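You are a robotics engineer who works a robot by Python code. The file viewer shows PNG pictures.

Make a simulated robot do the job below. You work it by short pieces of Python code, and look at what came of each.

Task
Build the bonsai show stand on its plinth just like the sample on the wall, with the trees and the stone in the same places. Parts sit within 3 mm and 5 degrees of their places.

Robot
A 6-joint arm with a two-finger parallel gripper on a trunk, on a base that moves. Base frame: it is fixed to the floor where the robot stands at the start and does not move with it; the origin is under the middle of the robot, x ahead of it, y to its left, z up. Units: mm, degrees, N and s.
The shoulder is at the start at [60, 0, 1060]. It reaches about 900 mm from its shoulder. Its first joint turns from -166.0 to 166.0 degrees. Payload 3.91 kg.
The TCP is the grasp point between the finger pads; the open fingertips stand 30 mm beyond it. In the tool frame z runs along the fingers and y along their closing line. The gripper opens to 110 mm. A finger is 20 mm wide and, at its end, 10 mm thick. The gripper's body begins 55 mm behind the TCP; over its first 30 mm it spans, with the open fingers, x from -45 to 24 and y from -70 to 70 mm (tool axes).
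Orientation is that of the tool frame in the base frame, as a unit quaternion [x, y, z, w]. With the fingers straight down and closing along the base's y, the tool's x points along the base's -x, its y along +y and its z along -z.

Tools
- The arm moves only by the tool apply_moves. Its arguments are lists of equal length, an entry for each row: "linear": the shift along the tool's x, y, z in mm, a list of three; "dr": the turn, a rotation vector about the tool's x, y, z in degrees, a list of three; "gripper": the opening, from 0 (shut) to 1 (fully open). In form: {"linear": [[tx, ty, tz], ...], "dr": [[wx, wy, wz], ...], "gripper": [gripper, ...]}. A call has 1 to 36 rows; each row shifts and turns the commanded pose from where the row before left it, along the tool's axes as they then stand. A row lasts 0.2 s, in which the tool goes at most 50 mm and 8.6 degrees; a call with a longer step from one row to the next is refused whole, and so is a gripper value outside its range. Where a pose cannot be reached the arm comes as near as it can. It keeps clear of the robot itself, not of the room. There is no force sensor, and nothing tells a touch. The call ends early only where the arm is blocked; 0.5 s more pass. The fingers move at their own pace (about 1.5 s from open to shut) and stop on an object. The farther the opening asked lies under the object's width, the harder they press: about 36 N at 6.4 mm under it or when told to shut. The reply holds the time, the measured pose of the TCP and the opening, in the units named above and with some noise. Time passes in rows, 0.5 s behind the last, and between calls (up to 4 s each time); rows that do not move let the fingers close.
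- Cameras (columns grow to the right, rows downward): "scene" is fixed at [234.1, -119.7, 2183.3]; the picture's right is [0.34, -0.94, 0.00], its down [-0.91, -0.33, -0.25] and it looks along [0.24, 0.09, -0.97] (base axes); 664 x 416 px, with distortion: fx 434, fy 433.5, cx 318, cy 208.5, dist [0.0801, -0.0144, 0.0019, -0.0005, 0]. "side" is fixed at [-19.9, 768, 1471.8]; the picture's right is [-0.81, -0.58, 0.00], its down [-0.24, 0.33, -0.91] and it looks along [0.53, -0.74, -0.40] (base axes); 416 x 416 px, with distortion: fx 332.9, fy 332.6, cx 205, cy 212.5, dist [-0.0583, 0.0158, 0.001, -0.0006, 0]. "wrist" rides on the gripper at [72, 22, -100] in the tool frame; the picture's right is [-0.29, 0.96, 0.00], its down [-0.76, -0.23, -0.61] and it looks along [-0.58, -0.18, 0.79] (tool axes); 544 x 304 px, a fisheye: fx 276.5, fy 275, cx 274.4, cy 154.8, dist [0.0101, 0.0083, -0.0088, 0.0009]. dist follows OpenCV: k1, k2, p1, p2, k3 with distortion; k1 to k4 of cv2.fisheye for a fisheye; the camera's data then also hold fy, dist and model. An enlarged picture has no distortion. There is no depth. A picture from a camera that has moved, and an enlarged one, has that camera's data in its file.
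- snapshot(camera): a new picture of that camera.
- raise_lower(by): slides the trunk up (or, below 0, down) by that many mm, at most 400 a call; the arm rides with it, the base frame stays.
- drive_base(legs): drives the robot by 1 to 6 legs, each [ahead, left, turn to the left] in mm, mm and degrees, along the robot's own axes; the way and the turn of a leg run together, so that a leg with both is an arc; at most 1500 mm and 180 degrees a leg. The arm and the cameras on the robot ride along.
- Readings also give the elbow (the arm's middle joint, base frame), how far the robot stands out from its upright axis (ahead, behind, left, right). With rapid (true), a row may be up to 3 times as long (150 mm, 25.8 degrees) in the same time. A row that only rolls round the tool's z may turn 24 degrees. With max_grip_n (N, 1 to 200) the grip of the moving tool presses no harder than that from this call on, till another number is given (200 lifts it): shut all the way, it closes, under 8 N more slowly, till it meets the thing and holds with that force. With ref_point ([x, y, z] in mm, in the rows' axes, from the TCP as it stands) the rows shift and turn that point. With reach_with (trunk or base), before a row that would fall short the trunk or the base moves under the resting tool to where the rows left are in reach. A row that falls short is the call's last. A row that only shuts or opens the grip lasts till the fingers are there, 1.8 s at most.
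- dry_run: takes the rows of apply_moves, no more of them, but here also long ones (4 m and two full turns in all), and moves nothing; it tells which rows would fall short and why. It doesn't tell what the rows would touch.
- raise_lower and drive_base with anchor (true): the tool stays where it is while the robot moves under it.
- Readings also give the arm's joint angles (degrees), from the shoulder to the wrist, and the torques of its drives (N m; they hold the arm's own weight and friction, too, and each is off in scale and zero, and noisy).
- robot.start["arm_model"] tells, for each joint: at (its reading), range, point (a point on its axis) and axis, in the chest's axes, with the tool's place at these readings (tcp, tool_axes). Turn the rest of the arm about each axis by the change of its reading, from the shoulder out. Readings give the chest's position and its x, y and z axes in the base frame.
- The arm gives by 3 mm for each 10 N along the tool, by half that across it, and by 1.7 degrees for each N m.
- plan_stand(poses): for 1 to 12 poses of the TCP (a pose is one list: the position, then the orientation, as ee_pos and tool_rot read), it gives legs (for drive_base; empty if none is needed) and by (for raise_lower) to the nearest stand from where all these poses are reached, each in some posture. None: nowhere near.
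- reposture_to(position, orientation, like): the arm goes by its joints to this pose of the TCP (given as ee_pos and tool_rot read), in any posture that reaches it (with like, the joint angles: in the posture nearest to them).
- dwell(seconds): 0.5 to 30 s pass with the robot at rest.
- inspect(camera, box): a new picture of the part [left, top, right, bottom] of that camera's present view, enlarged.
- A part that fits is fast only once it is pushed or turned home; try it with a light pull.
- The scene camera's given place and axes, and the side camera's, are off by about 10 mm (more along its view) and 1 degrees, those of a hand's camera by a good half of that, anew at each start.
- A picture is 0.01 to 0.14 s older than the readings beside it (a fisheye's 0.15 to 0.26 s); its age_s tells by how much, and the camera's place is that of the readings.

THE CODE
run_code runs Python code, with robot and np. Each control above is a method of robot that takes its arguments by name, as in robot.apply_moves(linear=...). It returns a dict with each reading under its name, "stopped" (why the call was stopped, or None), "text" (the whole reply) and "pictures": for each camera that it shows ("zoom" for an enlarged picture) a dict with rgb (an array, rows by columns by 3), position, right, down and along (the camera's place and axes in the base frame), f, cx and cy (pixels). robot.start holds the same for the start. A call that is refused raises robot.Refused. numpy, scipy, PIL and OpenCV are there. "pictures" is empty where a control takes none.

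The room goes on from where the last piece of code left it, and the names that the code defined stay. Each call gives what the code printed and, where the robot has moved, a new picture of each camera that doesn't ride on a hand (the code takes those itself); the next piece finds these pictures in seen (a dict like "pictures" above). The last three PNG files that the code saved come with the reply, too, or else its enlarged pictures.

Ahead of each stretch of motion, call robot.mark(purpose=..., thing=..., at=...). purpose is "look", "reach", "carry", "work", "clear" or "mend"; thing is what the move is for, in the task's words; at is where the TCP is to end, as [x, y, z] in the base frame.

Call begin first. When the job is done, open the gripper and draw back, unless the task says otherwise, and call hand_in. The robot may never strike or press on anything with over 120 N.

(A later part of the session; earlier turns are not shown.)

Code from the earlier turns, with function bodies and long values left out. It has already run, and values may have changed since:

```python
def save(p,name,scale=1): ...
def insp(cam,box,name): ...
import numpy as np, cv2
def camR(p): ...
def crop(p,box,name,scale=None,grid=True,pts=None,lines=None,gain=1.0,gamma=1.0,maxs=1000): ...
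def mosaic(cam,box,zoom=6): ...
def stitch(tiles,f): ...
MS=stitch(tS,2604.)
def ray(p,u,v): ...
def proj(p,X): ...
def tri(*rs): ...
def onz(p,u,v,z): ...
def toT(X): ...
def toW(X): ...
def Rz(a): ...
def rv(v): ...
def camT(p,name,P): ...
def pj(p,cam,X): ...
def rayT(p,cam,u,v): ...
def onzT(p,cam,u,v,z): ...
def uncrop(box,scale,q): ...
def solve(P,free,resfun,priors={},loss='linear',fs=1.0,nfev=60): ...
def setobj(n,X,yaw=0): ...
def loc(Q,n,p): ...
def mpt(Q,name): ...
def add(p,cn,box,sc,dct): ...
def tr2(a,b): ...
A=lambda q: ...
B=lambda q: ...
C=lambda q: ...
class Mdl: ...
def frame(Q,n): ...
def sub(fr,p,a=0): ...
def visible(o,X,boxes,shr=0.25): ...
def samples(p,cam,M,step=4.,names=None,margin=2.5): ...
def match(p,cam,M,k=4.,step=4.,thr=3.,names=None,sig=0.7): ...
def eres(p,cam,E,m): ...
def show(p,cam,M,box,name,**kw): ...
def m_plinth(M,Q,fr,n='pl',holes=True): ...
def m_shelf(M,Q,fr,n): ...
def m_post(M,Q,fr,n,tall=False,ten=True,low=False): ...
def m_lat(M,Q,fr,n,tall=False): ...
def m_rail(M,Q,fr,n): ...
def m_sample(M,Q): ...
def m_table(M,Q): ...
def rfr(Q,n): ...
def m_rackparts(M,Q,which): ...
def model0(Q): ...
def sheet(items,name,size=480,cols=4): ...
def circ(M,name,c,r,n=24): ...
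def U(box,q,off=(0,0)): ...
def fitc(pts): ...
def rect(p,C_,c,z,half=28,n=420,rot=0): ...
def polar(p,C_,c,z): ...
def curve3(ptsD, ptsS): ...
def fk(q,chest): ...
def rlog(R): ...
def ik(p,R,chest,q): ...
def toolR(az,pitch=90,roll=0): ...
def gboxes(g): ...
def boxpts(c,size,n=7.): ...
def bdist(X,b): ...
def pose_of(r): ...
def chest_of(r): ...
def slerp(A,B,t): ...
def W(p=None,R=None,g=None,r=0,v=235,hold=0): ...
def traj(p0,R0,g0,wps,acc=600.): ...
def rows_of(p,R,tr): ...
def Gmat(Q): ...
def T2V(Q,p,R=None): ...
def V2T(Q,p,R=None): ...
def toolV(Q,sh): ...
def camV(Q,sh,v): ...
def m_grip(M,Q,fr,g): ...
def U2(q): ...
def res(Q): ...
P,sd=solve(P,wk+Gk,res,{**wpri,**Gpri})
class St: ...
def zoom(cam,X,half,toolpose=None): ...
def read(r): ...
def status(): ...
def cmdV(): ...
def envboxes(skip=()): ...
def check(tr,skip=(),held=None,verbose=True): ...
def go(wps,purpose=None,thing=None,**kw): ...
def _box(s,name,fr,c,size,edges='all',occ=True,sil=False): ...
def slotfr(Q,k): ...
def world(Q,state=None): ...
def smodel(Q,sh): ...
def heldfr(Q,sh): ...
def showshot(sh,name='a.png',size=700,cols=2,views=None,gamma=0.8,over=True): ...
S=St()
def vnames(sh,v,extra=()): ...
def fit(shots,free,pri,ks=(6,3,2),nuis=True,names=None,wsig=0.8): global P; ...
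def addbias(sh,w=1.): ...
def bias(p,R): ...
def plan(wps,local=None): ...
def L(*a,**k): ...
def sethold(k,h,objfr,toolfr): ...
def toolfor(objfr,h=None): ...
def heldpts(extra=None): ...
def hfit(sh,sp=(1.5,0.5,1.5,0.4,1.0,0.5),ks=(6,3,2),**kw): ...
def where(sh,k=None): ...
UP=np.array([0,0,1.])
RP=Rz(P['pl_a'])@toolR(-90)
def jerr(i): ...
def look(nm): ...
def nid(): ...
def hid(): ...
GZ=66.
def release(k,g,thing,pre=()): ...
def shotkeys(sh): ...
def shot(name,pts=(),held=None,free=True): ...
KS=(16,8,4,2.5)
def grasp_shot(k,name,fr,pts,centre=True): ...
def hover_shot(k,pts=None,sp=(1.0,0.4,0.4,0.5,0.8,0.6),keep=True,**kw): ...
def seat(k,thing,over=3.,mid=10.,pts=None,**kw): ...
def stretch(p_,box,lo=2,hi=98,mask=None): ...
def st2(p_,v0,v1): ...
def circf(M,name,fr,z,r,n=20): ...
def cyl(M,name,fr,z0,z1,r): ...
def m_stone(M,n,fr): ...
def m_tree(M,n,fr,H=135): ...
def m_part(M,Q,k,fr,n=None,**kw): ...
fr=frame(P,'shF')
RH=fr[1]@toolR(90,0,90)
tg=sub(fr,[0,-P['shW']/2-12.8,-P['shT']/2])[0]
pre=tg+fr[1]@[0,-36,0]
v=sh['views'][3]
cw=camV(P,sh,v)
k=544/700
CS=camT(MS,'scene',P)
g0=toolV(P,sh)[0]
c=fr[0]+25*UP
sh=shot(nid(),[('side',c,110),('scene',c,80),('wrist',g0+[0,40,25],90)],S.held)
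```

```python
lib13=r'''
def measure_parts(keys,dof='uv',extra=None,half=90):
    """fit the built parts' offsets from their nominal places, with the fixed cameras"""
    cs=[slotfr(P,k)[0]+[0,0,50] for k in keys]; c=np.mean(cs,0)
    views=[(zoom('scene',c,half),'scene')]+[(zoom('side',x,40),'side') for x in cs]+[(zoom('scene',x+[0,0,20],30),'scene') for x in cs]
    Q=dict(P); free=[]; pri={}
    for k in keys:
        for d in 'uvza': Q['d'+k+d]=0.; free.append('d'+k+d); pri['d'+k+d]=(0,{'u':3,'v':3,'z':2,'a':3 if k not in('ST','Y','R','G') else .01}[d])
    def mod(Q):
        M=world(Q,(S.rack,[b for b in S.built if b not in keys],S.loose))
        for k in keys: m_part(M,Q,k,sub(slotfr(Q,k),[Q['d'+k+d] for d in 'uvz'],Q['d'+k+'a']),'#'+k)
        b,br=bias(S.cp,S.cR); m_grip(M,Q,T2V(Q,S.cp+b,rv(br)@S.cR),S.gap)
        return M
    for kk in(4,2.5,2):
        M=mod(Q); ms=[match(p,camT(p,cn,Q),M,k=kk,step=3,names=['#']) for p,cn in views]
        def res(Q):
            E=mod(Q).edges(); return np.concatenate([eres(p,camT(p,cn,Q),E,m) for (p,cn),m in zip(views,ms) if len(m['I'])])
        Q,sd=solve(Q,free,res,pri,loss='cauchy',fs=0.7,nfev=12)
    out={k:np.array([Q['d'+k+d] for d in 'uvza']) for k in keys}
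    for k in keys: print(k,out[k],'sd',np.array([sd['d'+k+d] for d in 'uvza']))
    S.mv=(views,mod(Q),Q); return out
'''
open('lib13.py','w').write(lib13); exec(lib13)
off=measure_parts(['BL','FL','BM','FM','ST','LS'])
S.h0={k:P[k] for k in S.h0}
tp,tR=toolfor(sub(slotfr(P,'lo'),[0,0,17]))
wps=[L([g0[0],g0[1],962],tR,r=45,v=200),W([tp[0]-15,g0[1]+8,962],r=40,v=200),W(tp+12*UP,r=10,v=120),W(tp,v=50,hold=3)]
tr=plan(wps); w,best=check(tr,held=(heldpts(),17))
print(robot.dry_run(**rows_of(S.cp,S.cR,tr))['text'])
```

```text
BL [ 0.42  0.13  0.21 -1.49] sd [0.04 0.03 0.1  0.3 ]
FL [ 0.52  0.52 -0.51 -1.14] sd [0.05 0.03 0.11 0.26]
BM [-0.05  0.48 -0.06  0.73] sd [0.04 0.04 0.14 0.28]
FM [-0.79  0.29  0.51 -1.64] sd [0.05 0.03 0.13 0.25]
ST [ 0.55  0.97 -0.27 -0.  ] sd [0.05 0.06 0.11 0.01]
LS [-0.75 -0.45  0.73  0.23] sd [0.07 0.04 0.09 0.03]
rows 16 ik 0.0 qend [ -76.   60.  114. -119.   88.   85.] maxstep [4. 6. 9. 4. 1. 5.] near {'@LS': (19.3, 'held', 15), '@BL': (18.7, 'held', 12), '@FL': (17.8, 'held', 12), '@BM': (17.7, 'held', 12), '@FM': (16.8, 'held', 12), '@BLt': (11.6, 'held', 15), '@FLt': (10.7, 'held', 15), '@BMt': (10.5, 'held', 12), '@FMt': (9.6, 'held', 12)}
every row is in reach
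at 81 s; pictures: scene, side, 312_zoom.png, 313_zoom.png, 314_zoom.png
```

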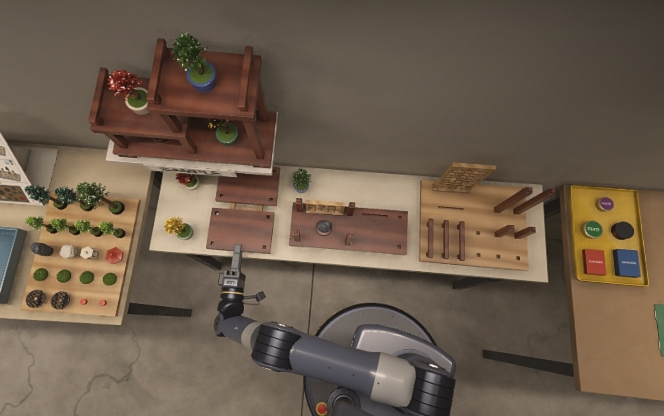

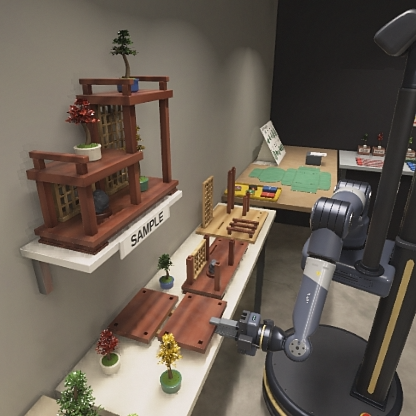

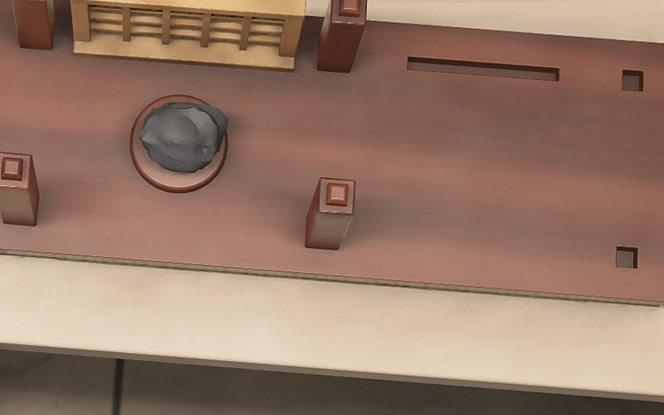

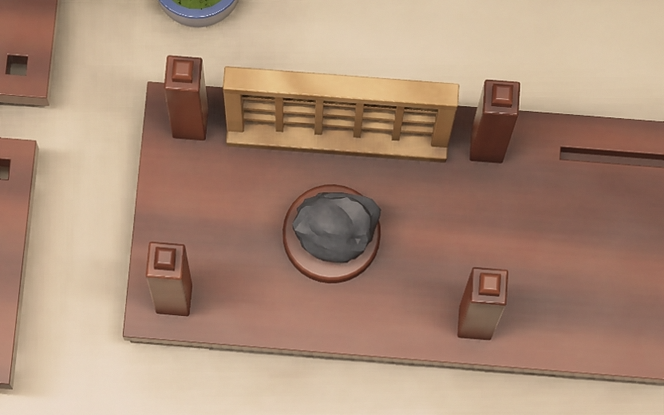

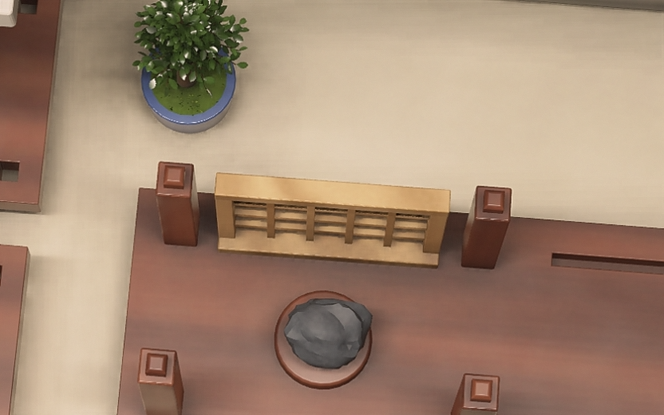

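```python
go(wps,'carry','lower shelf')
o=slotfr(P,'lo')[0]
ptsS=[('side',o+[0,0,0],100),('scene',o+[0,-10,15],80),('wrist',o+[30,-40,-10],90)]
sh=hover_shot('lo',ptsS,sp=(1,1,1,2,1,1)); showshot(sh)
```

```text
t 83.9 stopped None | V [175.49 424.47 938.67] | meas-cmd [-1.32 -2.43 -2.16] rot [-0.12 -0.14  0.03] | gap 16.7 | q [ -77.   60.  114. -118.   88.   84.] | tq [ -0.27 -18.16  -1.67  -0.25   2.01  -0.01]
s46 [('wrist', 277, 0.52), ('side', 295, 0.15), ('scene', 282, 0.27), ('wrist', 388, 0.54)] [ 0.04 -0.7   0.44  0.06 -0.03 -0.05] 0.14
h44_0 -0.06(0.12) | h44_1 -7.92(0.07) | h44_2 77.67(0.13) | h44_3 -0.24(0.07) | h44_4 0.10(0.09) | h44_5 -0.08(0.06)
bias [-1.28 -3.12 -1.72] [-0.06 -0.19  0.06] actual V [175.53 423.77 939.1 ]
part - place [-0.37  2.44 15.87] rot [ 0.35 -0.06 -0.38]
at 84 s; pictures: scene, side, a.png
```

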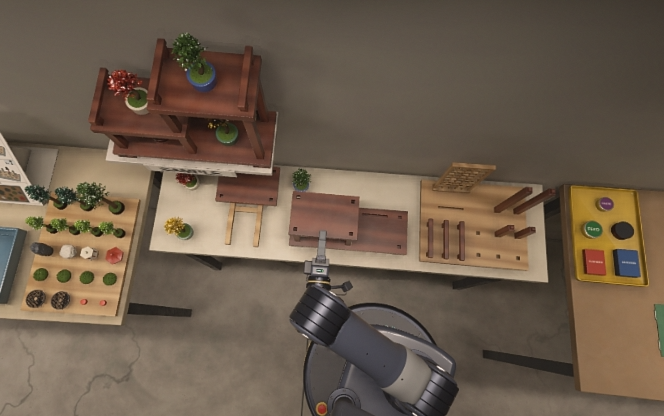

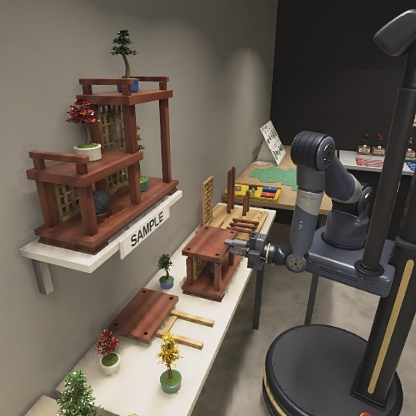

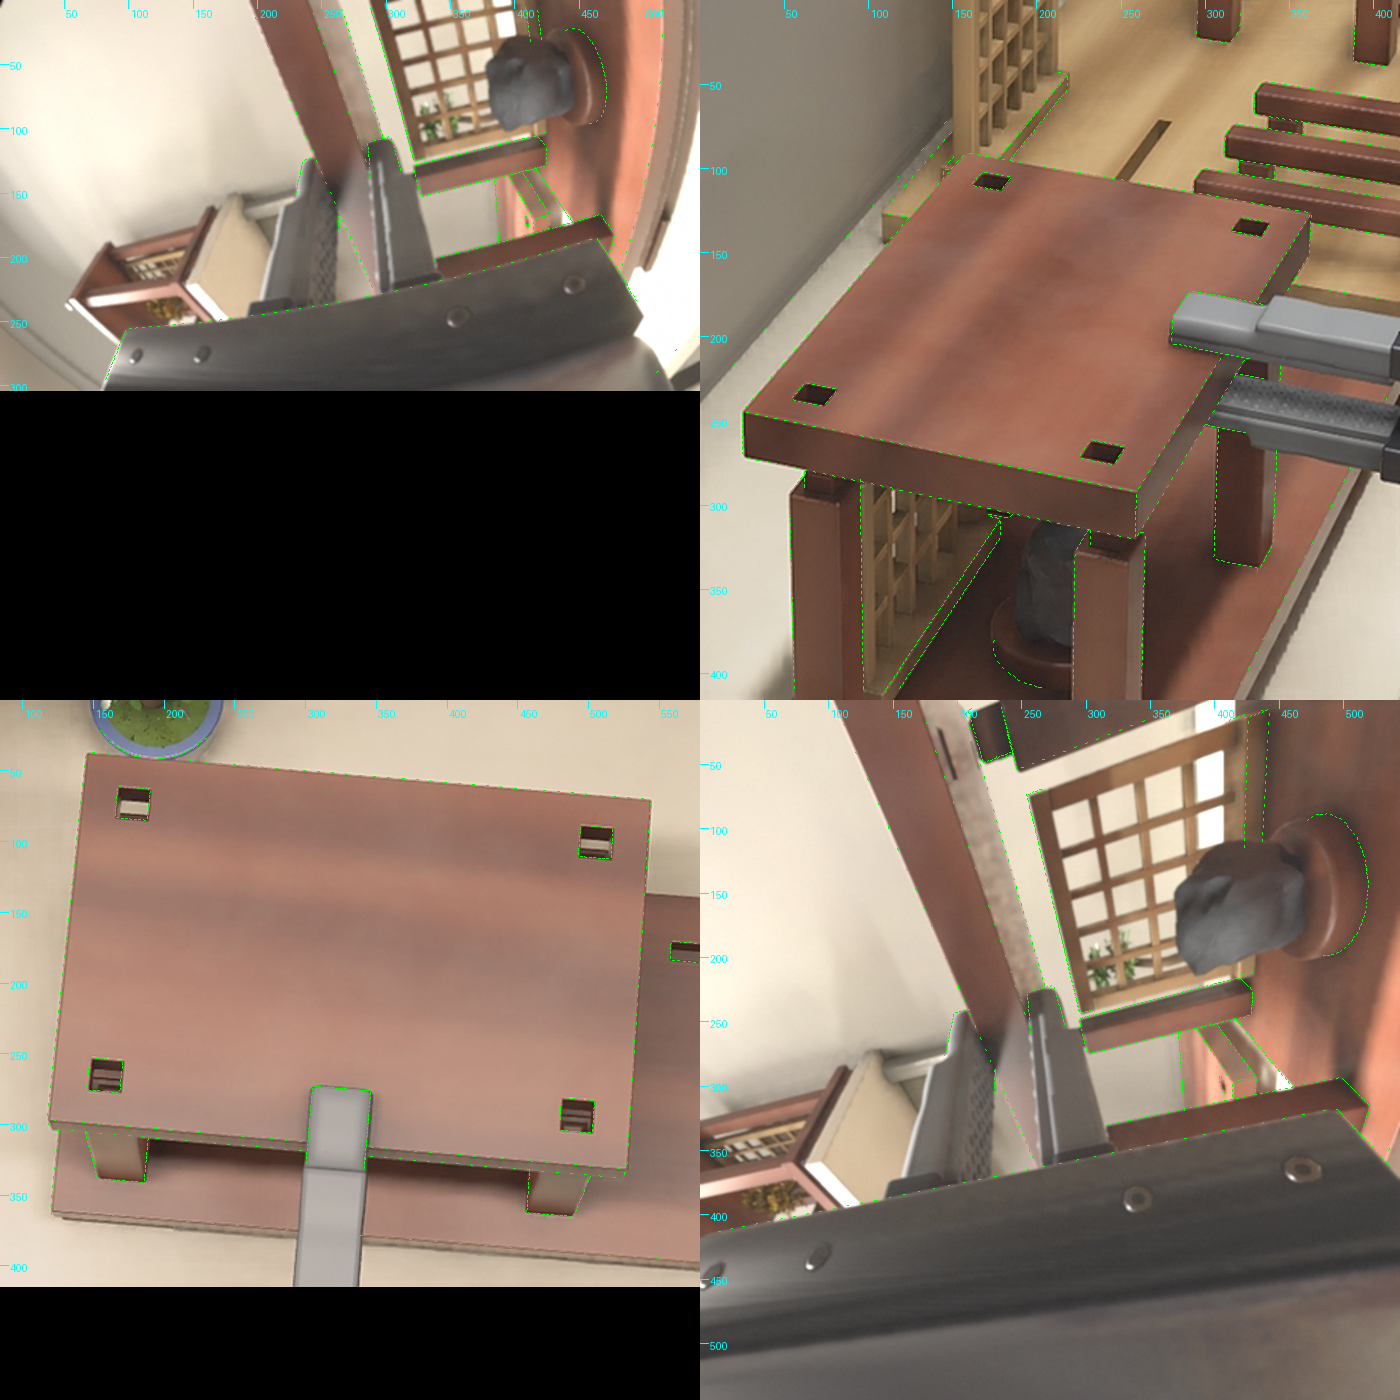

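```python
tp,tR=toolfor(sub(slotfr(P,'lo'),[0,0.35,10.5]))
go([L(tp,tR,v=20,hold=3)],'carry','lower shelf')
sh=hover_shot('lo',ptsS,sp=(1,1,1,2,1,1))
```

```text
t 85.0 stopped None | V [177.03 422.16 935.07] | meas-cmd [-0.66 -2.58 -0.86] rot [-0.22 -0.24  0.25] | gap 16.7 | q [ -77.   60.  114. -119.   87.   85.] | tq [ -0.1  -18.2   -1.67  -0.28   2.     0.  ]
s47 [('wrist', 274, 0.53), ('side', 289, 0.16), ('scene', 282, 0.27), ('wrist', 375, 0.57)] [-0.47 -1.08  0.75  0.03  0.06 -0.1 ] 0.19
h44_0 -0.11(0.12) | h44_1 -7.94(0.07) | h44_2 77.69(0.13) | h44_3 -0.26(0.07) | h44_4 0.13(0.09) | h44_5 -0.04(0.06)
bias [-1.13 -3.66 -0.12] [-0.19 -0.33  0.2 ] actual V [176.55 421.08 935.81]
part - place [-0.09 -0.14 11.95] rot [-0.14 -0.09  0.11]
at 85 s; pictures: scene, side, 325_zoom.png, 326_zoom.png, 327_zoom.png
```

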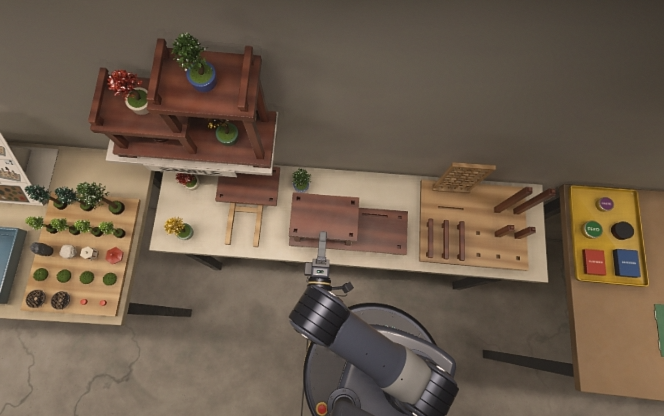

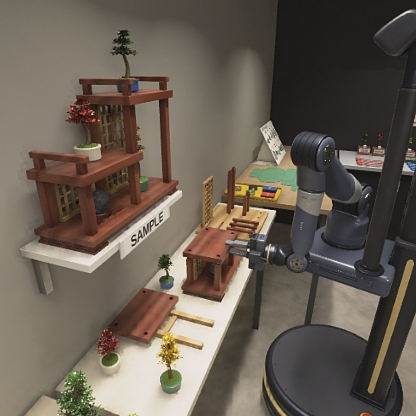

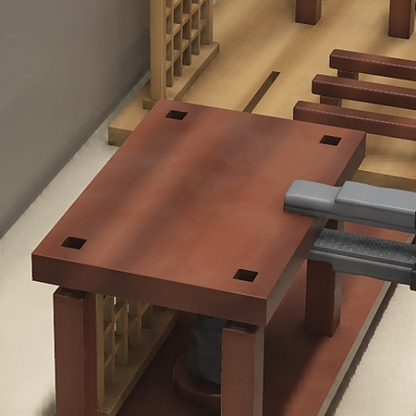

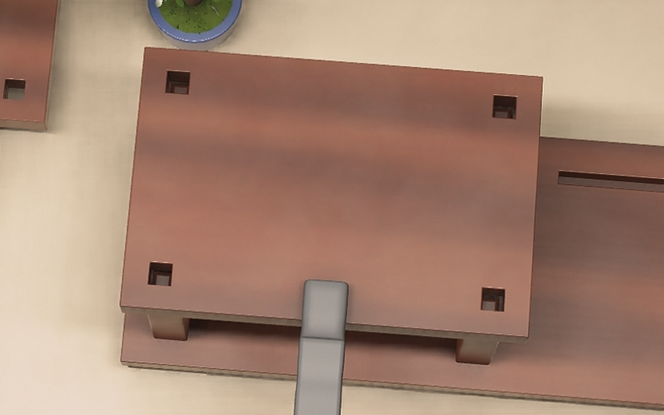

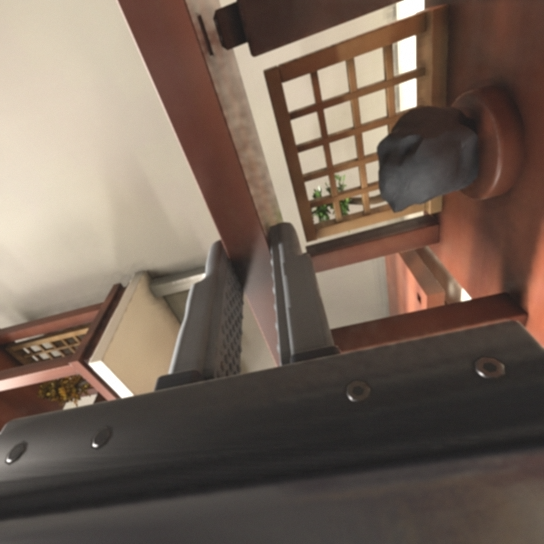

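```python
tp,tR=toolfor(sub(slotfr(P,'lo'),[0,0.35,0]))
go([L(tp+9*UP,tR,v=20,r=1),L(tp-0.7*UP,v=14,hold=3)],'work','lower shelf')
a=hover_shot('lo',ptsS,sp=(1,1,1,2,1,1),keep=False); showshot(a)
```

```text
t 86.7 stopped None | V [177.   423.2  922.97] | meas-cmd [-0.62 -2.05 -0.12] rot [ 0.33 -0.19  0.3 ] | gap 16.7 | q [ -77.   63.  113. -119.   89.   86.] | tq [  0.37 -15.67  -0.68  -0.02   0.65   0.13]
s48 [('wrist', 240, 0.61), ('side', 288, 0.12), ('scene', 281, 0.32), ('wrist', 336, 0.61)] [-0.32 -1.89  0.55 -0.08  0.03 -0.11] 0.13
h44_0 -0.21(0.12) | h44_1 -8.10(0.08) | h44_2 77.55(0.16) | h44_3 -0.11(0.08) | h44_4 0.12(0.09) | h44_5 -0.09(0.07)
part - place [ 0.   -0.15  0.59] rot [ 0.57 -0.02  0.09]
at 87 s; pictures: scene, side, a.png
```

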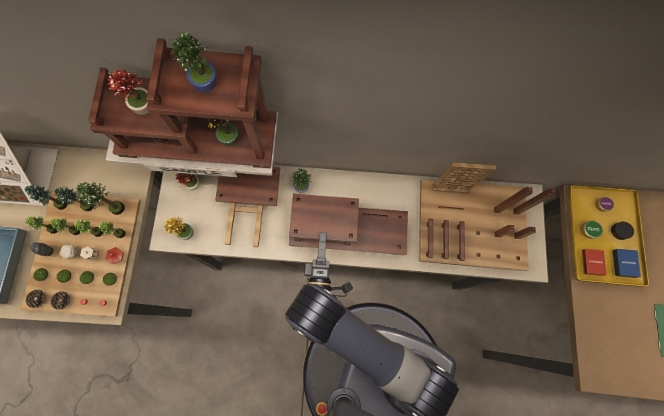

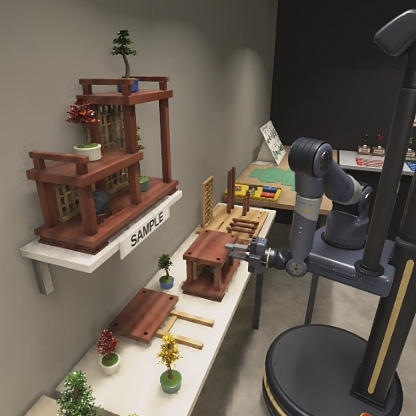

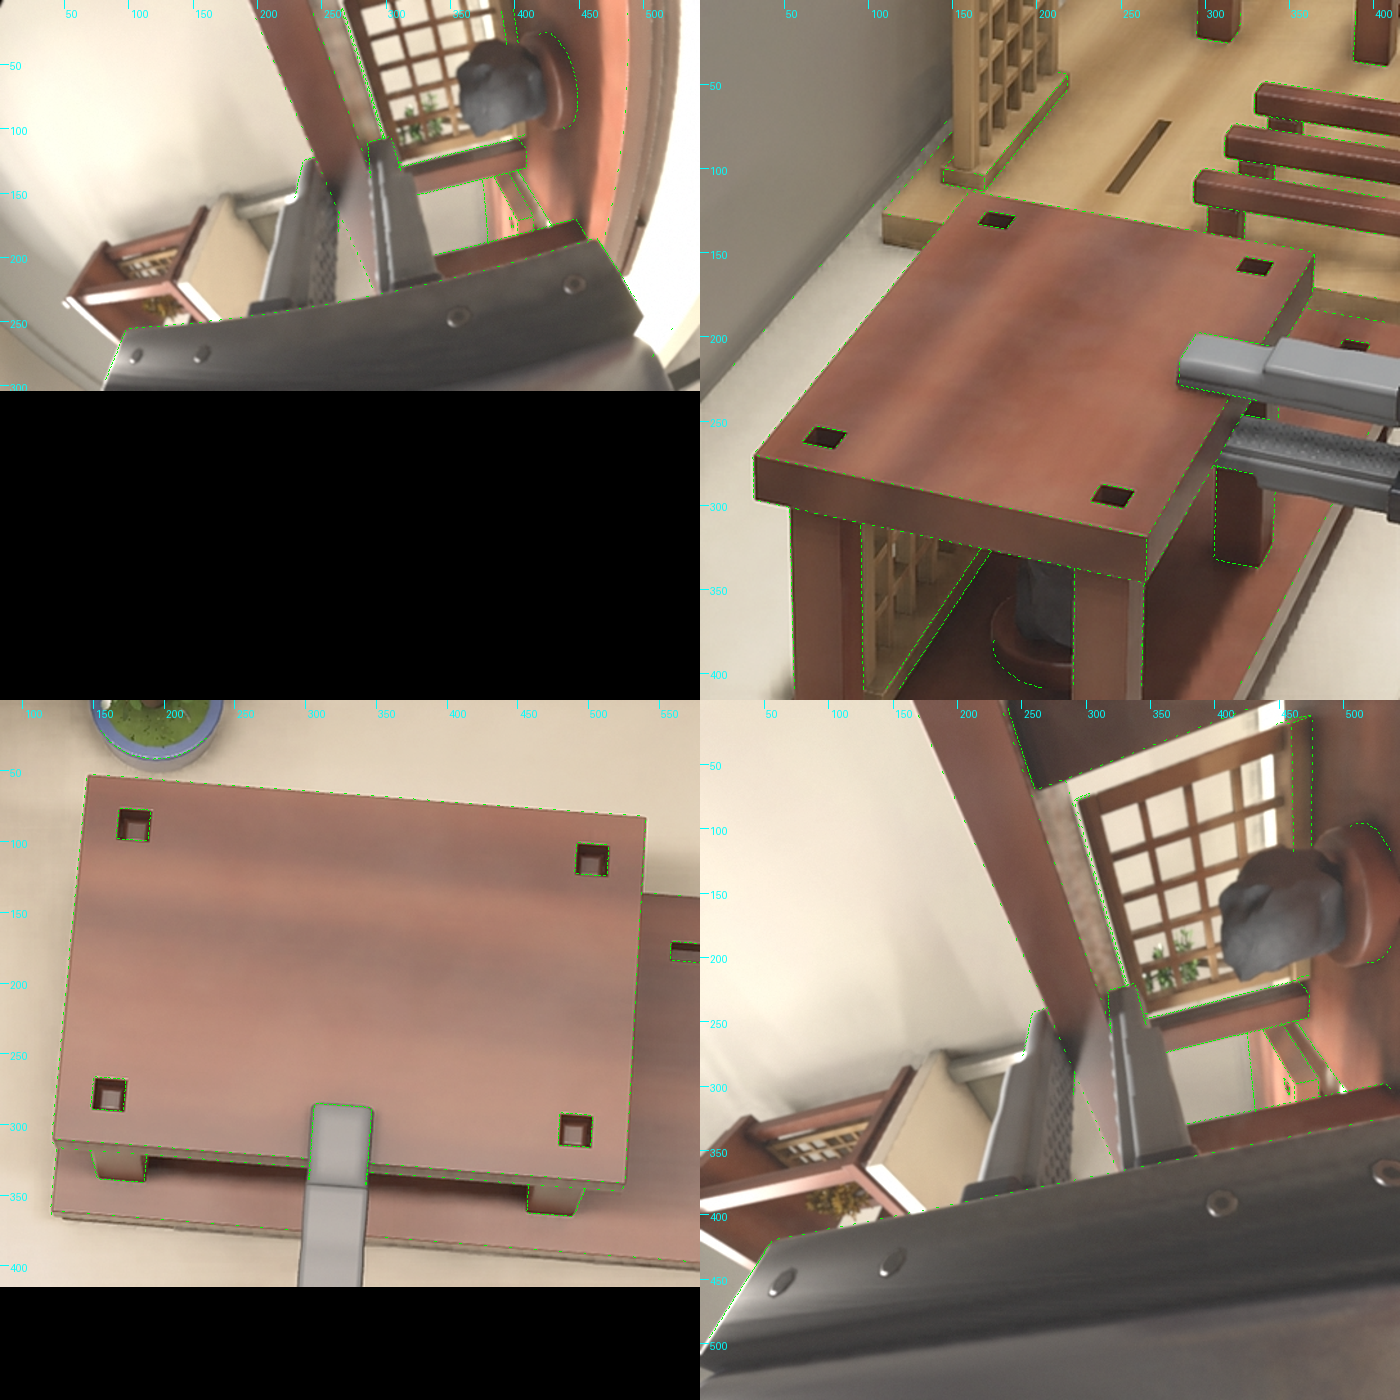

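```python
release('lo',30,'lower shelf')
p=toolV(P,a)[0]
fr=rfr(P,'r3'); tg=fr[0]+38*UP
wps=[L(p+[0,-42,0],RH,30,r=15,v=150),W([215,365,965],slerp(RH,RP,0.5),36,r=80),W([400,410,950],slerp(RH,RP,0.92),r=100),W(tg+[-15,-8,62],RP,r=30),W(tg+[0,0,35],r=15),W(tg,v=120)]
tr=plan(wps); w,best=check(tr,skip=['r3'])
print(robot.dry_run(**rows_of(S.cp,S.cR,tr))['text'])
off=measure_parts(['lo'])
```

```text
t 87.3 stopped None | V [176.87 422.72 923.57] | meas-cmd [-0.75 -2.53  0.48] rot [-0.32  0.14  0.23] | gap 29.5 | q [ -77.   63.  113. -119.   88.   87.] | tq [ -0.12 -16.16  -0.92  -0.25   1.18   0.09]
rows 22 ik 0.0 qend [  6.  50.  92.   0.  38. -21.] maxstep [11.  5.  6. 12.  6. 15.] near {'tab': (22.3, 'tip', 21), 'r2': (9.3, 'fin', 21), '@lo': (6.3, 'tip', 0), 'rack': (6.0, 'tip', 21)}
every row is in reach
lo [-0.03  0.01  0.08  0.05] sd [0.04 0.03 0.06 0.02]
at 87 s; pictures: scene, side, 338_zoom.png, 339_zoom.png, 340_zoom.png
```

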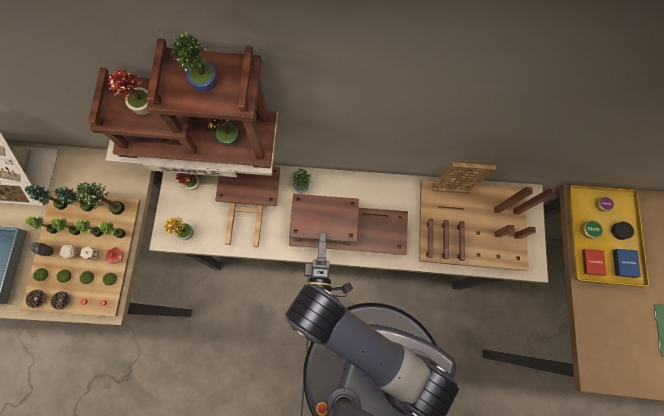

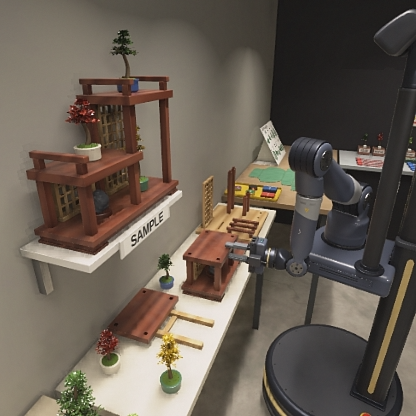

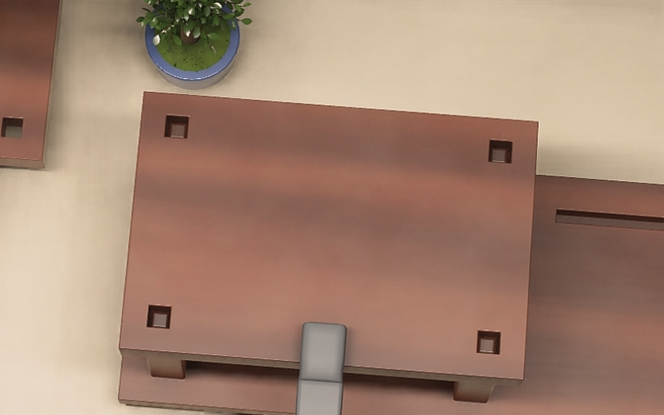

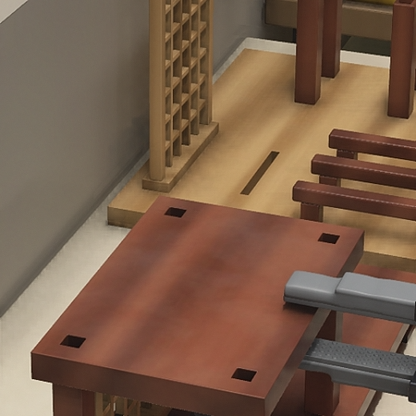

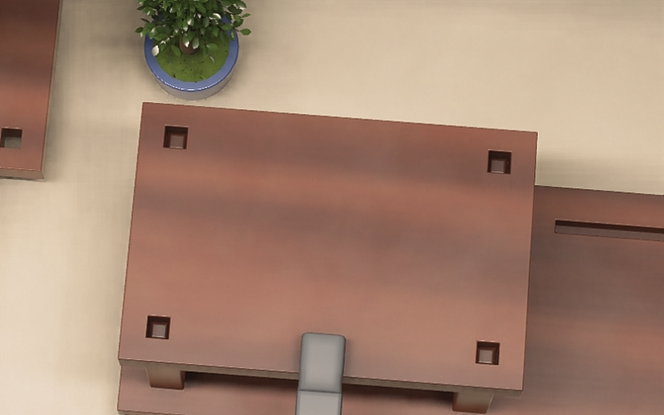

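```python
go(wps+[W(g=0)],'reach','rail')
sh=grasp_shot('RL','r3',fr,[('side',fr[0]+[0,0,50],70),('scene',fr[0]+[0,0,20],70),('wrist',fr[0]+[0,0,15],85)])
tp,tR=toolfor(sub(slotfr(P,'RL'),[0,0,15]))
wps=[L(tg+14*UP,v=70,r=6),W(tg+55*UP,r=25),W([400,488,1000],r=80),W(tp+[40,0,14],tR,r=20),W(tp+10*UP,r=8,v=120),W(tp,v=60,hold=3)]
w,best=check(plan(wps),held=(heldpts(),13)); assert min(v[0] for k,v in best.items() if k[0]!='rack')>6
go(wps,'carry','rail')
o=slotfr(P,'RL')[0]
ptsR=[('side',o+[0,0,25],70),('scene',o+[0,0,20],70),('wrist',o+[0,-10,15],95)]
sh=hover_shot('RL',ptsR,sp=(1,0.5,0.5,0.7,0.7,0.5)); showshot(sh)
```

```text
t 93.2 stopped None | V [605.63 480.05 838.62] | meas-cmd [-0.94 -3.44  1.63] rot [-0.01  0.1  -0.02] | gap 12.5 | q [  6.  49.  93.   0.  38. -21.] | tq [ -0.45 -17.48  -4.7   -0.06   0.03   0.05]
s49 [('wrist', 415, 0.77), ('side', 36, 0.33), ('scene', 15, 0.49), ('wrist', 352, 0.84)] [ 0.3   0.8   1.25  0.02  0.22 -0.25] 0.24

bias [-0.63 -2.64  2.88] [-0.23  0.08  0.23] actual V [605.93 480.85 839.87]
in hand [-1.37 -0.95 38.95]
rows 19 ik 0.0 qend [-54.  47.  63.   0.  70.  39.] maxstep [6. 5. 6. 0. 3. 6.] near {'@BLt': (24.1, 'held', 15), '@FLt': (23.9, 'held', 15), 'r2': (22.6, 'fin', 0), 'tab': (19.2, 'held', 0), 'sample': (15.1, 'wrist', 15), '@lo': (14.5, 'held', 18), 'rack': (3.0, 'held', 0)}
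t 97.6 stopped None | V [ 96.74 499.67 985.65] | meas-cmd [-1.16 -2.62  0.05] rot [-0.1  -0.11  0.11] | gap 12.5 | q [-55.  47.  64.   0.  70.  39.] | tq [ -0.06 -20.63  -7.01  -0.09  -0.11  -0.01]
s51 [('wrist', 565, 0.53), ('side', 176, 0.31), ('scene', 34, 0.33), ('wrist', 492, 0.36)] [-0.89 -1.55  1.37  0.03  0.08 -0.05] 0.18
h50_0 -1.57(0.12) | h50_1 -0.27(0.20) | h50_2 38.27(0.16) | h50_3 0.11(0.37) | h50_4 0.24(0.16) | h50_5 -0.12(0.14)
bias [-2.06 -4.17  1.42] [-0.19 -0.13  0.16] actual V [ 95.85 498.12 987.03]
part - place [-0.53  0.25 16.71] rot [-0.3  -0.06 -0.02]
at 98 s; pictures: scene, side, a.png
```

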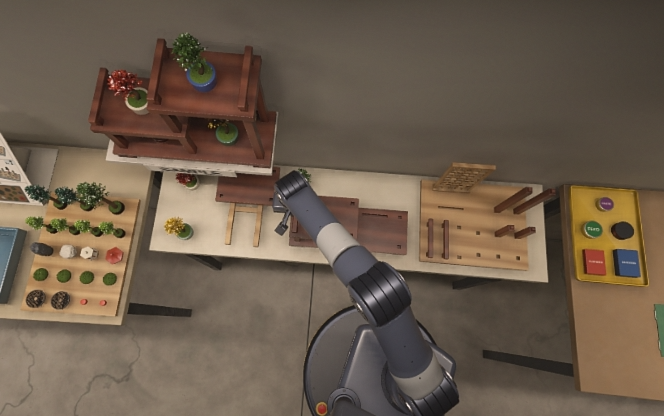

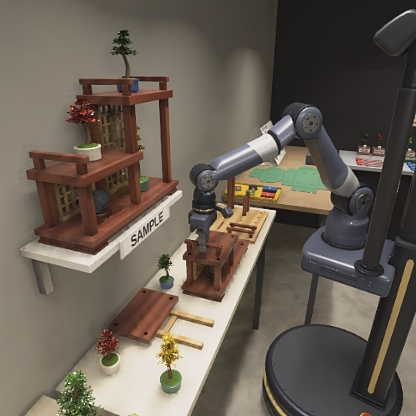

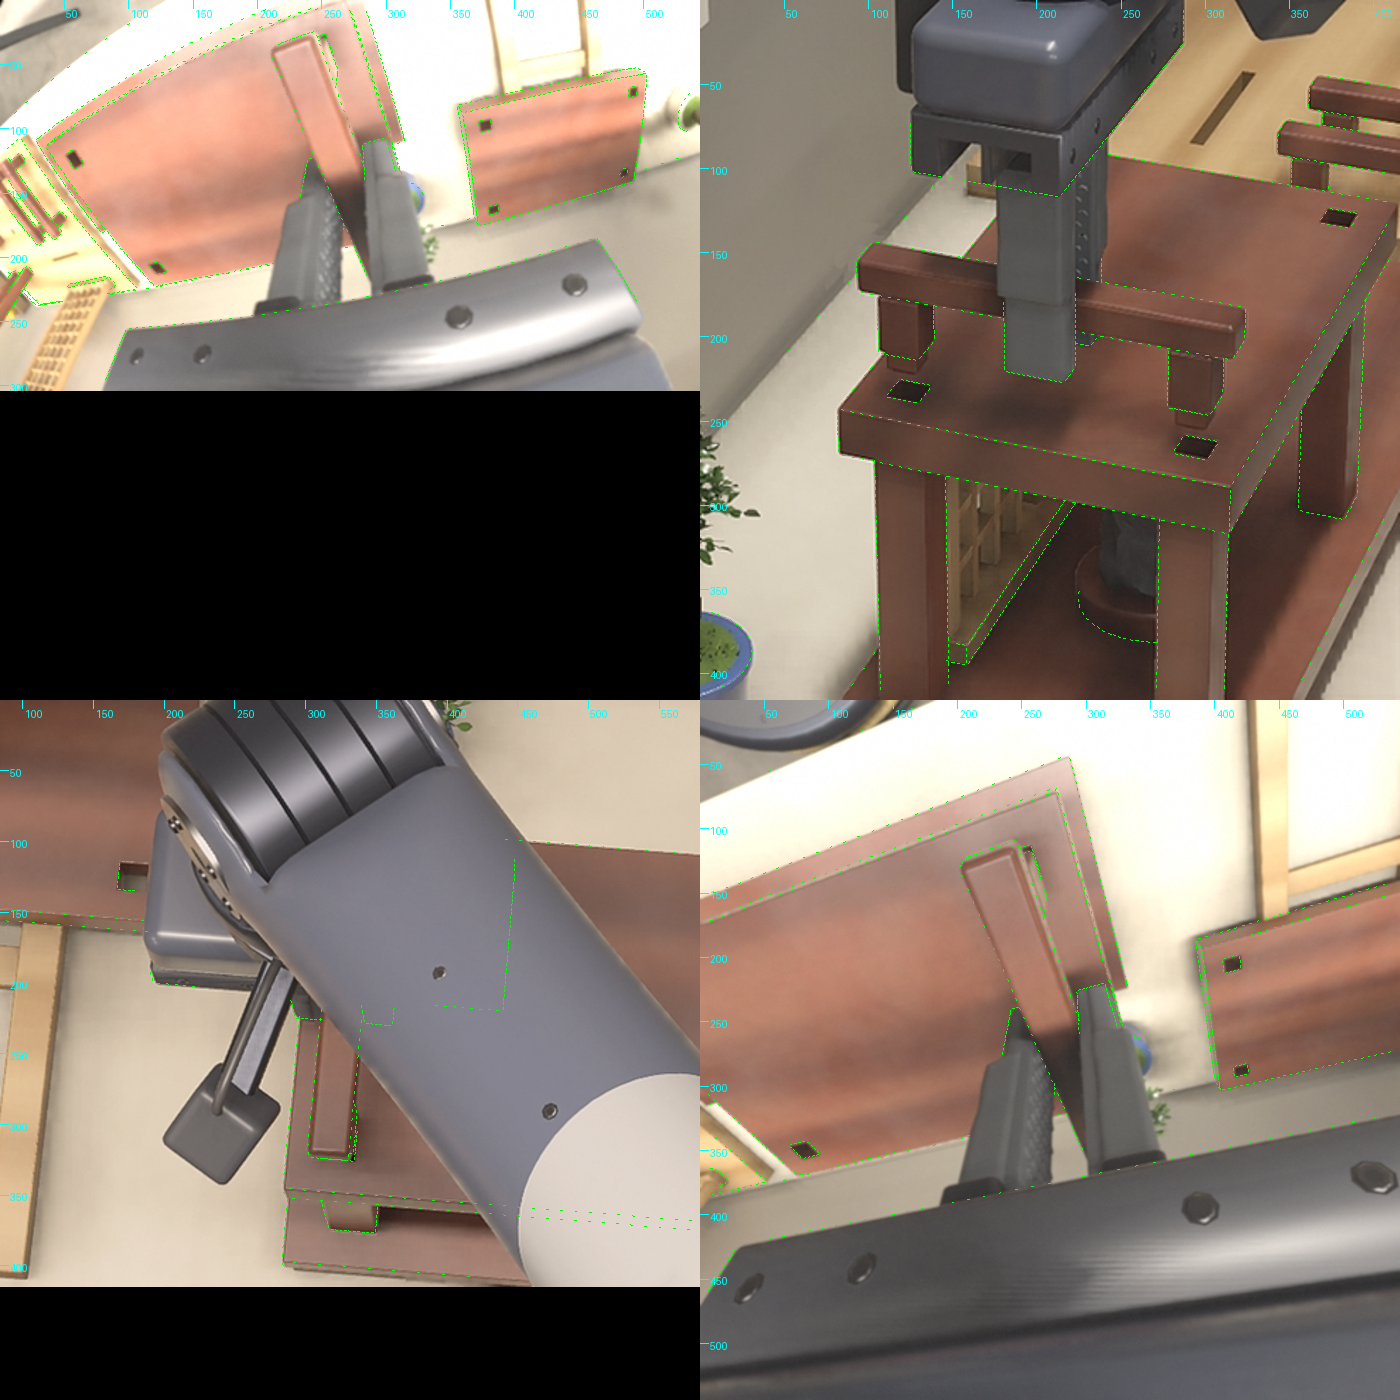

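```python
a,d=seat('RL','rail',pts=ptsR,over=2.5,sp=(1,0.5,0.5,0.7,0.7,0.5)); assert abs(d[2])<1.5
release('RL',36,'rail')
p=toolV(P,a)[0]
fr=(rfr(P,'b2')[0],Rz(P['rack_a'])); tg=fr[0]+GZ*UP
wps=[L(p+[0,-4,44],RP,36,r=12,v=150),W([300,480,1020],g=42,r=80),W(tg+[-50,-20,100],r=40),W(tg+[0,0,85],r=25),W(tg,v=150),W(g=0)]
w,best=check(plan(wps)[:-1],skip=['b2']); assert min(v[0] for v in best.values())>5
go(wps,'reach','short post')
sh=grasp_shot('BU','b2',fr,[('side',fr[0]+[0,0,70],60),('wrist',fr[0]+[0,0,15],70)])
tp,tR=toolfor(sub(slotfr(P,'BU'),[0,0,14]))
wps=[L(tg+14*UP,v=80,r=6),W(tg+58*UP,r=25),W([400,530,tp[2]+18],r=100),W(tp+15*UP,tR,r=12),W(tp,v=80,hold=3)]
w,best=check(plan(wps),held=(heldpts(),17)); assert min(v[0] for k,v in best.items() if k[0]!='rack')>4
go(wps,'carry','short post')
sh=hover_shot('BU'); showshot(sh,views=[1,3])
```

```text
t 98.9 stopped None | V [ 97.39 498.65 970.15] | meas-cmd [-1.09 -3.19  3.77] rot [-0.18 -0.07  0.06] | gap 12.5 | q [-55.  48.  65.   0.  67.  39.] | tq [ -0.12 -16.55  -6.06  -0.3   -0.19   0.04]
s52 [('wrist', 542, 0.35), ('side', 165, 0.25), ('scene', 30, 0.18), ('wrist', 471, 0.24)] [-0.65 -0.74  0.21 -0.06  0.06 -0.09] 0.12
h50_0 -1.38(0.14) | h50_1 -0.02(0.21) | h50_2 38.19(0.16) | h50_3 -0.10(0.40) | h50_4 0.46(0.18) | h50_5 -0.05(0.16)
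part - place [-0.02  0.02  0.13] rot [-0.27  0.33 -0.08]
tool - seat [0.32 0.24 0.05]
t 99.9 stopped None | V [ 98.05 499.92 965.95] | meas-cmd [-0.42 -1.92 -0.43] rot [-0.28 -0.   -0.01] | gap 35.8 | q [-55.  48.  65.   0.  67.  39.] | tq [ -0.16 -20.47  -6.89  -0.12  -0.09   0.03]
rows 19 ik 0.0 qend [ 17.  55.  73.   0.  52. -32.] maxstep [6. 5. 7. 0. 3. 6.] near {'t1t': (19.0, 'box', 16), 'sample': (15.7, 'wrist', 0), 't1': (15.2, 'box', 18), 'b3': (14.9, 'car', 18), '@lo': (13.0, 'tip', 0), 'b3t': (11.3, 'rail', 18), '@RL': (9.6, 'tip', 0)}
t 104.8 stopped None | V [725.19 516.63 864.87] | meas-cmd [-0.73 -1.51  0.03] rot [-0.15  0.06  0.01] | gap 17.2 | q [ 17.  55.  73.   0.  52. -32.] | tq [ -0.54 -19.09  -4.58  -0.09   0.28   0.12]
s53 [('wrist', 258, 0.4), ('side', 46, 0.31), ('wrist', 153, 0.65)] [ 0.22  0.18  0.55 -0.17  0.24 -0.09] 0.28

bias [-0.51 -1.34  0.58] [-0.39  0.23  0.1 ] actual V [725.41 516.8  865.42]
in hand [ 0.06 -1.02 64.5 ]
rows 17 ik 0.0 qend [-37.  40.  71.   0.  69.  22.] maxstep [6. 5. 4. 0. 3. 6.] near {'@BM': (22.5, 'held', 13), 't1t': (18.5, 'box', 2), 'b3t': (18.1, 'rail', 0), 'tab': (15.3, 'held', 0), '@BMt': (15.3, 'held', 13), 't1': (14.9, 'box', 2), '@lo': (5.9, 'held', 13), 'rack': (-0.9, 'held', 0)}
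t 108.3 stopped None | V [ 257.9   547.98 1010.09] | meas-cmd [-0.71 -2.56  0.41] rot [-0.12 -0.    0.09] | gap 17.2 | q [-37.  40.  72.   0.  69.  22.] | tq [ -0.54 -17.65  -7.67  -0.15   0.05   0.06]
s55 [('wrist', 466, 0.45), ('side', 122, 0.29), ('scene', 58, 0.2), ('wrist', 199, 0.44)] [-1.31 -0.69  0.63  0.15  0.16 -0.16] 0.17
h54_0 -0.25(0.14) | h54_1 -0.15(0.15) | h54_2 64.40(0.25) | h54_3 -0.31(0.16) | h54_4 -0.58(0.20) | h54_5 0.08(0.52)
bias [-2.02 -3.24  1.04] [-0.27 -0.15  0.25] actual V [ 256.58  547.29 1010.71]
part - place [-0.46  0.79 14.27] rot [ 0.5   0.3  -0.08]
at 108 s; pictures: scene, side, a.png
```

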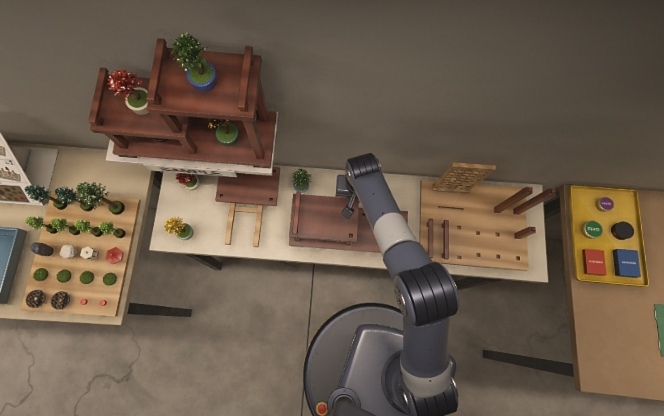

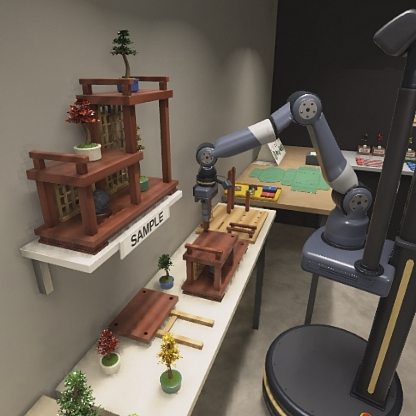

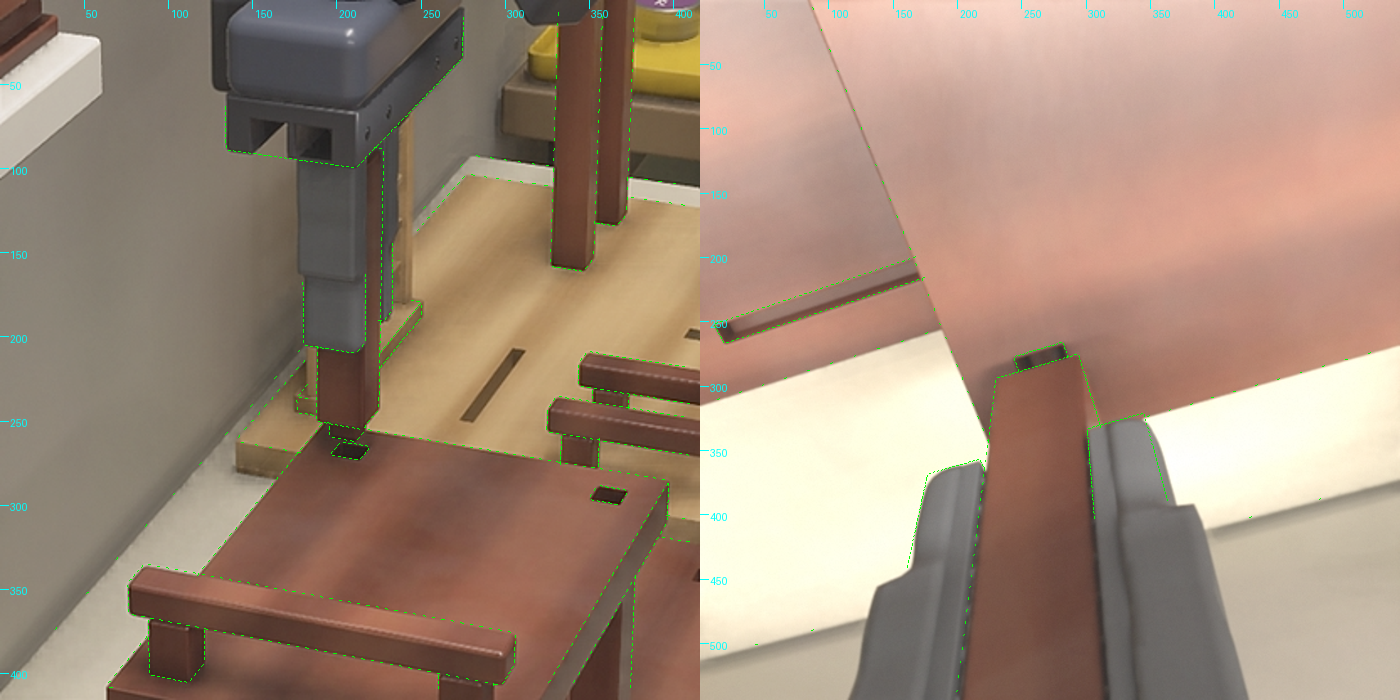

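```python
def seat(k,thing,over=2.5,mid=10.,pts=None,off=(0,0,0),**kw):
    tp,tR=toolfor(sub(slotfr(P,k),off))
    go([L(tp+mid*UP,tR,v=30,r=1.5),L(tp-over*UP,v=25,hold=2)],'work',thing)
    a=hover_shot(k,pts,keep=False,**kw); d=toolV(P,a)[0]-tp; print('tool - seat',d); return a,d
a,d=seat('BU','short post',off=(0,-0.2,0)); assert abs(d[2])<1.5
release('BU',42,'short post')
p=toolV(P,a)[0]
fr=(rfr(P,'b3')[0],Rz(P['rack_a'])); tg=fr[0]+GZ*UP
wps=[L(p+[0,-55,4],RP,r=20,v=200),W([480,480,990],r=100),W(tg+[-55,-20,95],r=40),W(tg+[0,0,85],r=25),W(tg,v=150),W(g=0)]
w,best=check(plan(wps)[:-1],skip=['b3']); assert min(v[0] for v in best.values())>5
go(wps,'reach','short post')
sh=grasp_shot('FU','b3',fr,[('side',fr[0]+[0,0,70],60),('wrist',fr[0]+[0,0,15],70)])
tp,tR=toolfor(sub(slotfr(P,'FU'),[0,0,14]))
wps=[L(tg+14*UP,v=80,r=6),W(tg+58*UP,r=25),W([400,468,tp[2]+20],r=100),W(tp+16*UP,tR,r=12),W(tp,v=80,hold=3)]
w,best=check(plan(wps),held=(heldpts(),17)); assert min(v[0] for k,v in best.items() if k[0]!='rack')>4
go(wps,'carry','short post')
sh=hover_shot('FU'); showshot(sh,views=[1,3])
```

```text
t 109.6 stopped None | V [256.35 548.4  997.29] | meas-cmd [-2.37 -1.7   4.38] rot [-0.1   0.13 -0.03] | gap 17.2 | q [-37.  41.  72.   0.  67.  21.] | tq [  0.48 -14.14  -5.6   -0.14  -0.19  -0.01]
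s56 [('wrist', 442, 0.4), ('side', 102, 0.19), ('scene', 61, 0.23), ('wrist', 181, 0.41)] [ 0.53 -1.3  -0.74  0.12  0.06 -0.19] 0.16
h54_0 -0.24(0.15) | h54_1 -0.07(0.14) | h54_2 64.48(0.29) | h54_3 -0.72(0.22) | h54_4 -0.77(0.34) | h54_5 0.06(0.52)
part - place [-0.08  0.16  0.04] rot [ 0.3   0.58 -0.06]
tool - seat [0.19 0.24 0.11]
t 110.4 stopped None | V [257.87 547.87 992.89] | meas-cmd [-0.85 -2.23 -0.02] rot [-0.22  0.11  0.03] | gap 42.2 | q [-37.  41.  72.   0.  67.  21.] | tq [ -0.09 -18.68  -7.3   -0.07  -0.02   0.04]
rows 17 ik 0.0 qend [ 22.  59.  64.   0.  57. -37.] maxstep [6. 5. 8. 0. 3. 6.] near {'t2t': (19.3, 'box', 14), 't2': (15.6, 'box', 15), '@BU': (10.2, 'fin', 0), '@BUt': (9.2, 'rail', 0)}
t 115.5 stopped None | V [786.67 515.53 865.45] | meas-cmd [ 0.4  -1.91 -0.6 ] rot [-0.28  0.2  -0.04] | gap 17.5 | q [ 22.  59.  64.   0.  57. -37.] | tq [ -0.74 -22.09  -6.17  -0.08   0.     0.01]
s57 [('wrist', 168, 0.36), ('side', 37, 0.19), ('wrist', 141, 0.66)] [-0.88  0.81  0.49  0.27  0.18  0.2 ] -0.08

bias [-0.48 -1.09 -0.12] [-0.46 -0.07 -0.24] actual V [785.79 516.34 865.94]
in hand [-0.05 -0.17 65.03]
rows 19 ik 0.0 qend [-42.  28.  91.   0.  61.  27.] maxstep [6. 5. 7. 0. 3. 6.] near {'@FM': (22.4, 'held', 15), 't2t': (19.6, 'box', 1), 'tab': (15.7, 'held', 0), 't2': (15.7, 'box', 0), '@FMt': (15.2, 'held', 15), '@lo': (5.8, 'held', 15), 'rack': (-0.6, 'held', 0)}
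t 120.2 stopped None | V [ 259.82  453.47 1010.23] | meas-cmd [ 1.75 -0.64  0.11] rot [-0.04  0.21  0.01] | gap 17.5 | q [-41.  28.  91.   0.  61.  26.] | tq [ -0.19 -14.65  -6.65  -0.18   0.06   0.04]
s59 [('wrist', 584, 0.52), ('side', 115, 0.36), ('scene', 45, 0.52), ('wrist', 233, 0.73)] [-1.4  -0.62 -0.34  0.09  0.17 -0.23] 0.02
h58_0 -0.25(0.15) | h58_1 -0.05(0.16) | h58_2 64.70(0.26) | h58_3 -0.22(0.16) | h58_4 -0.41(0.20) | h58_5 0.40(0.52)
bias [ 0.34 -1.26 -0.23] [-0.22  0.12  0.23] actual V [ 258.43  452.84 1009.89]
part - place [ 1.76  2.4  13.15] rot [ 0.44  0.49 -0.41]
at 120 s; pictures: scene, side, a.png
```

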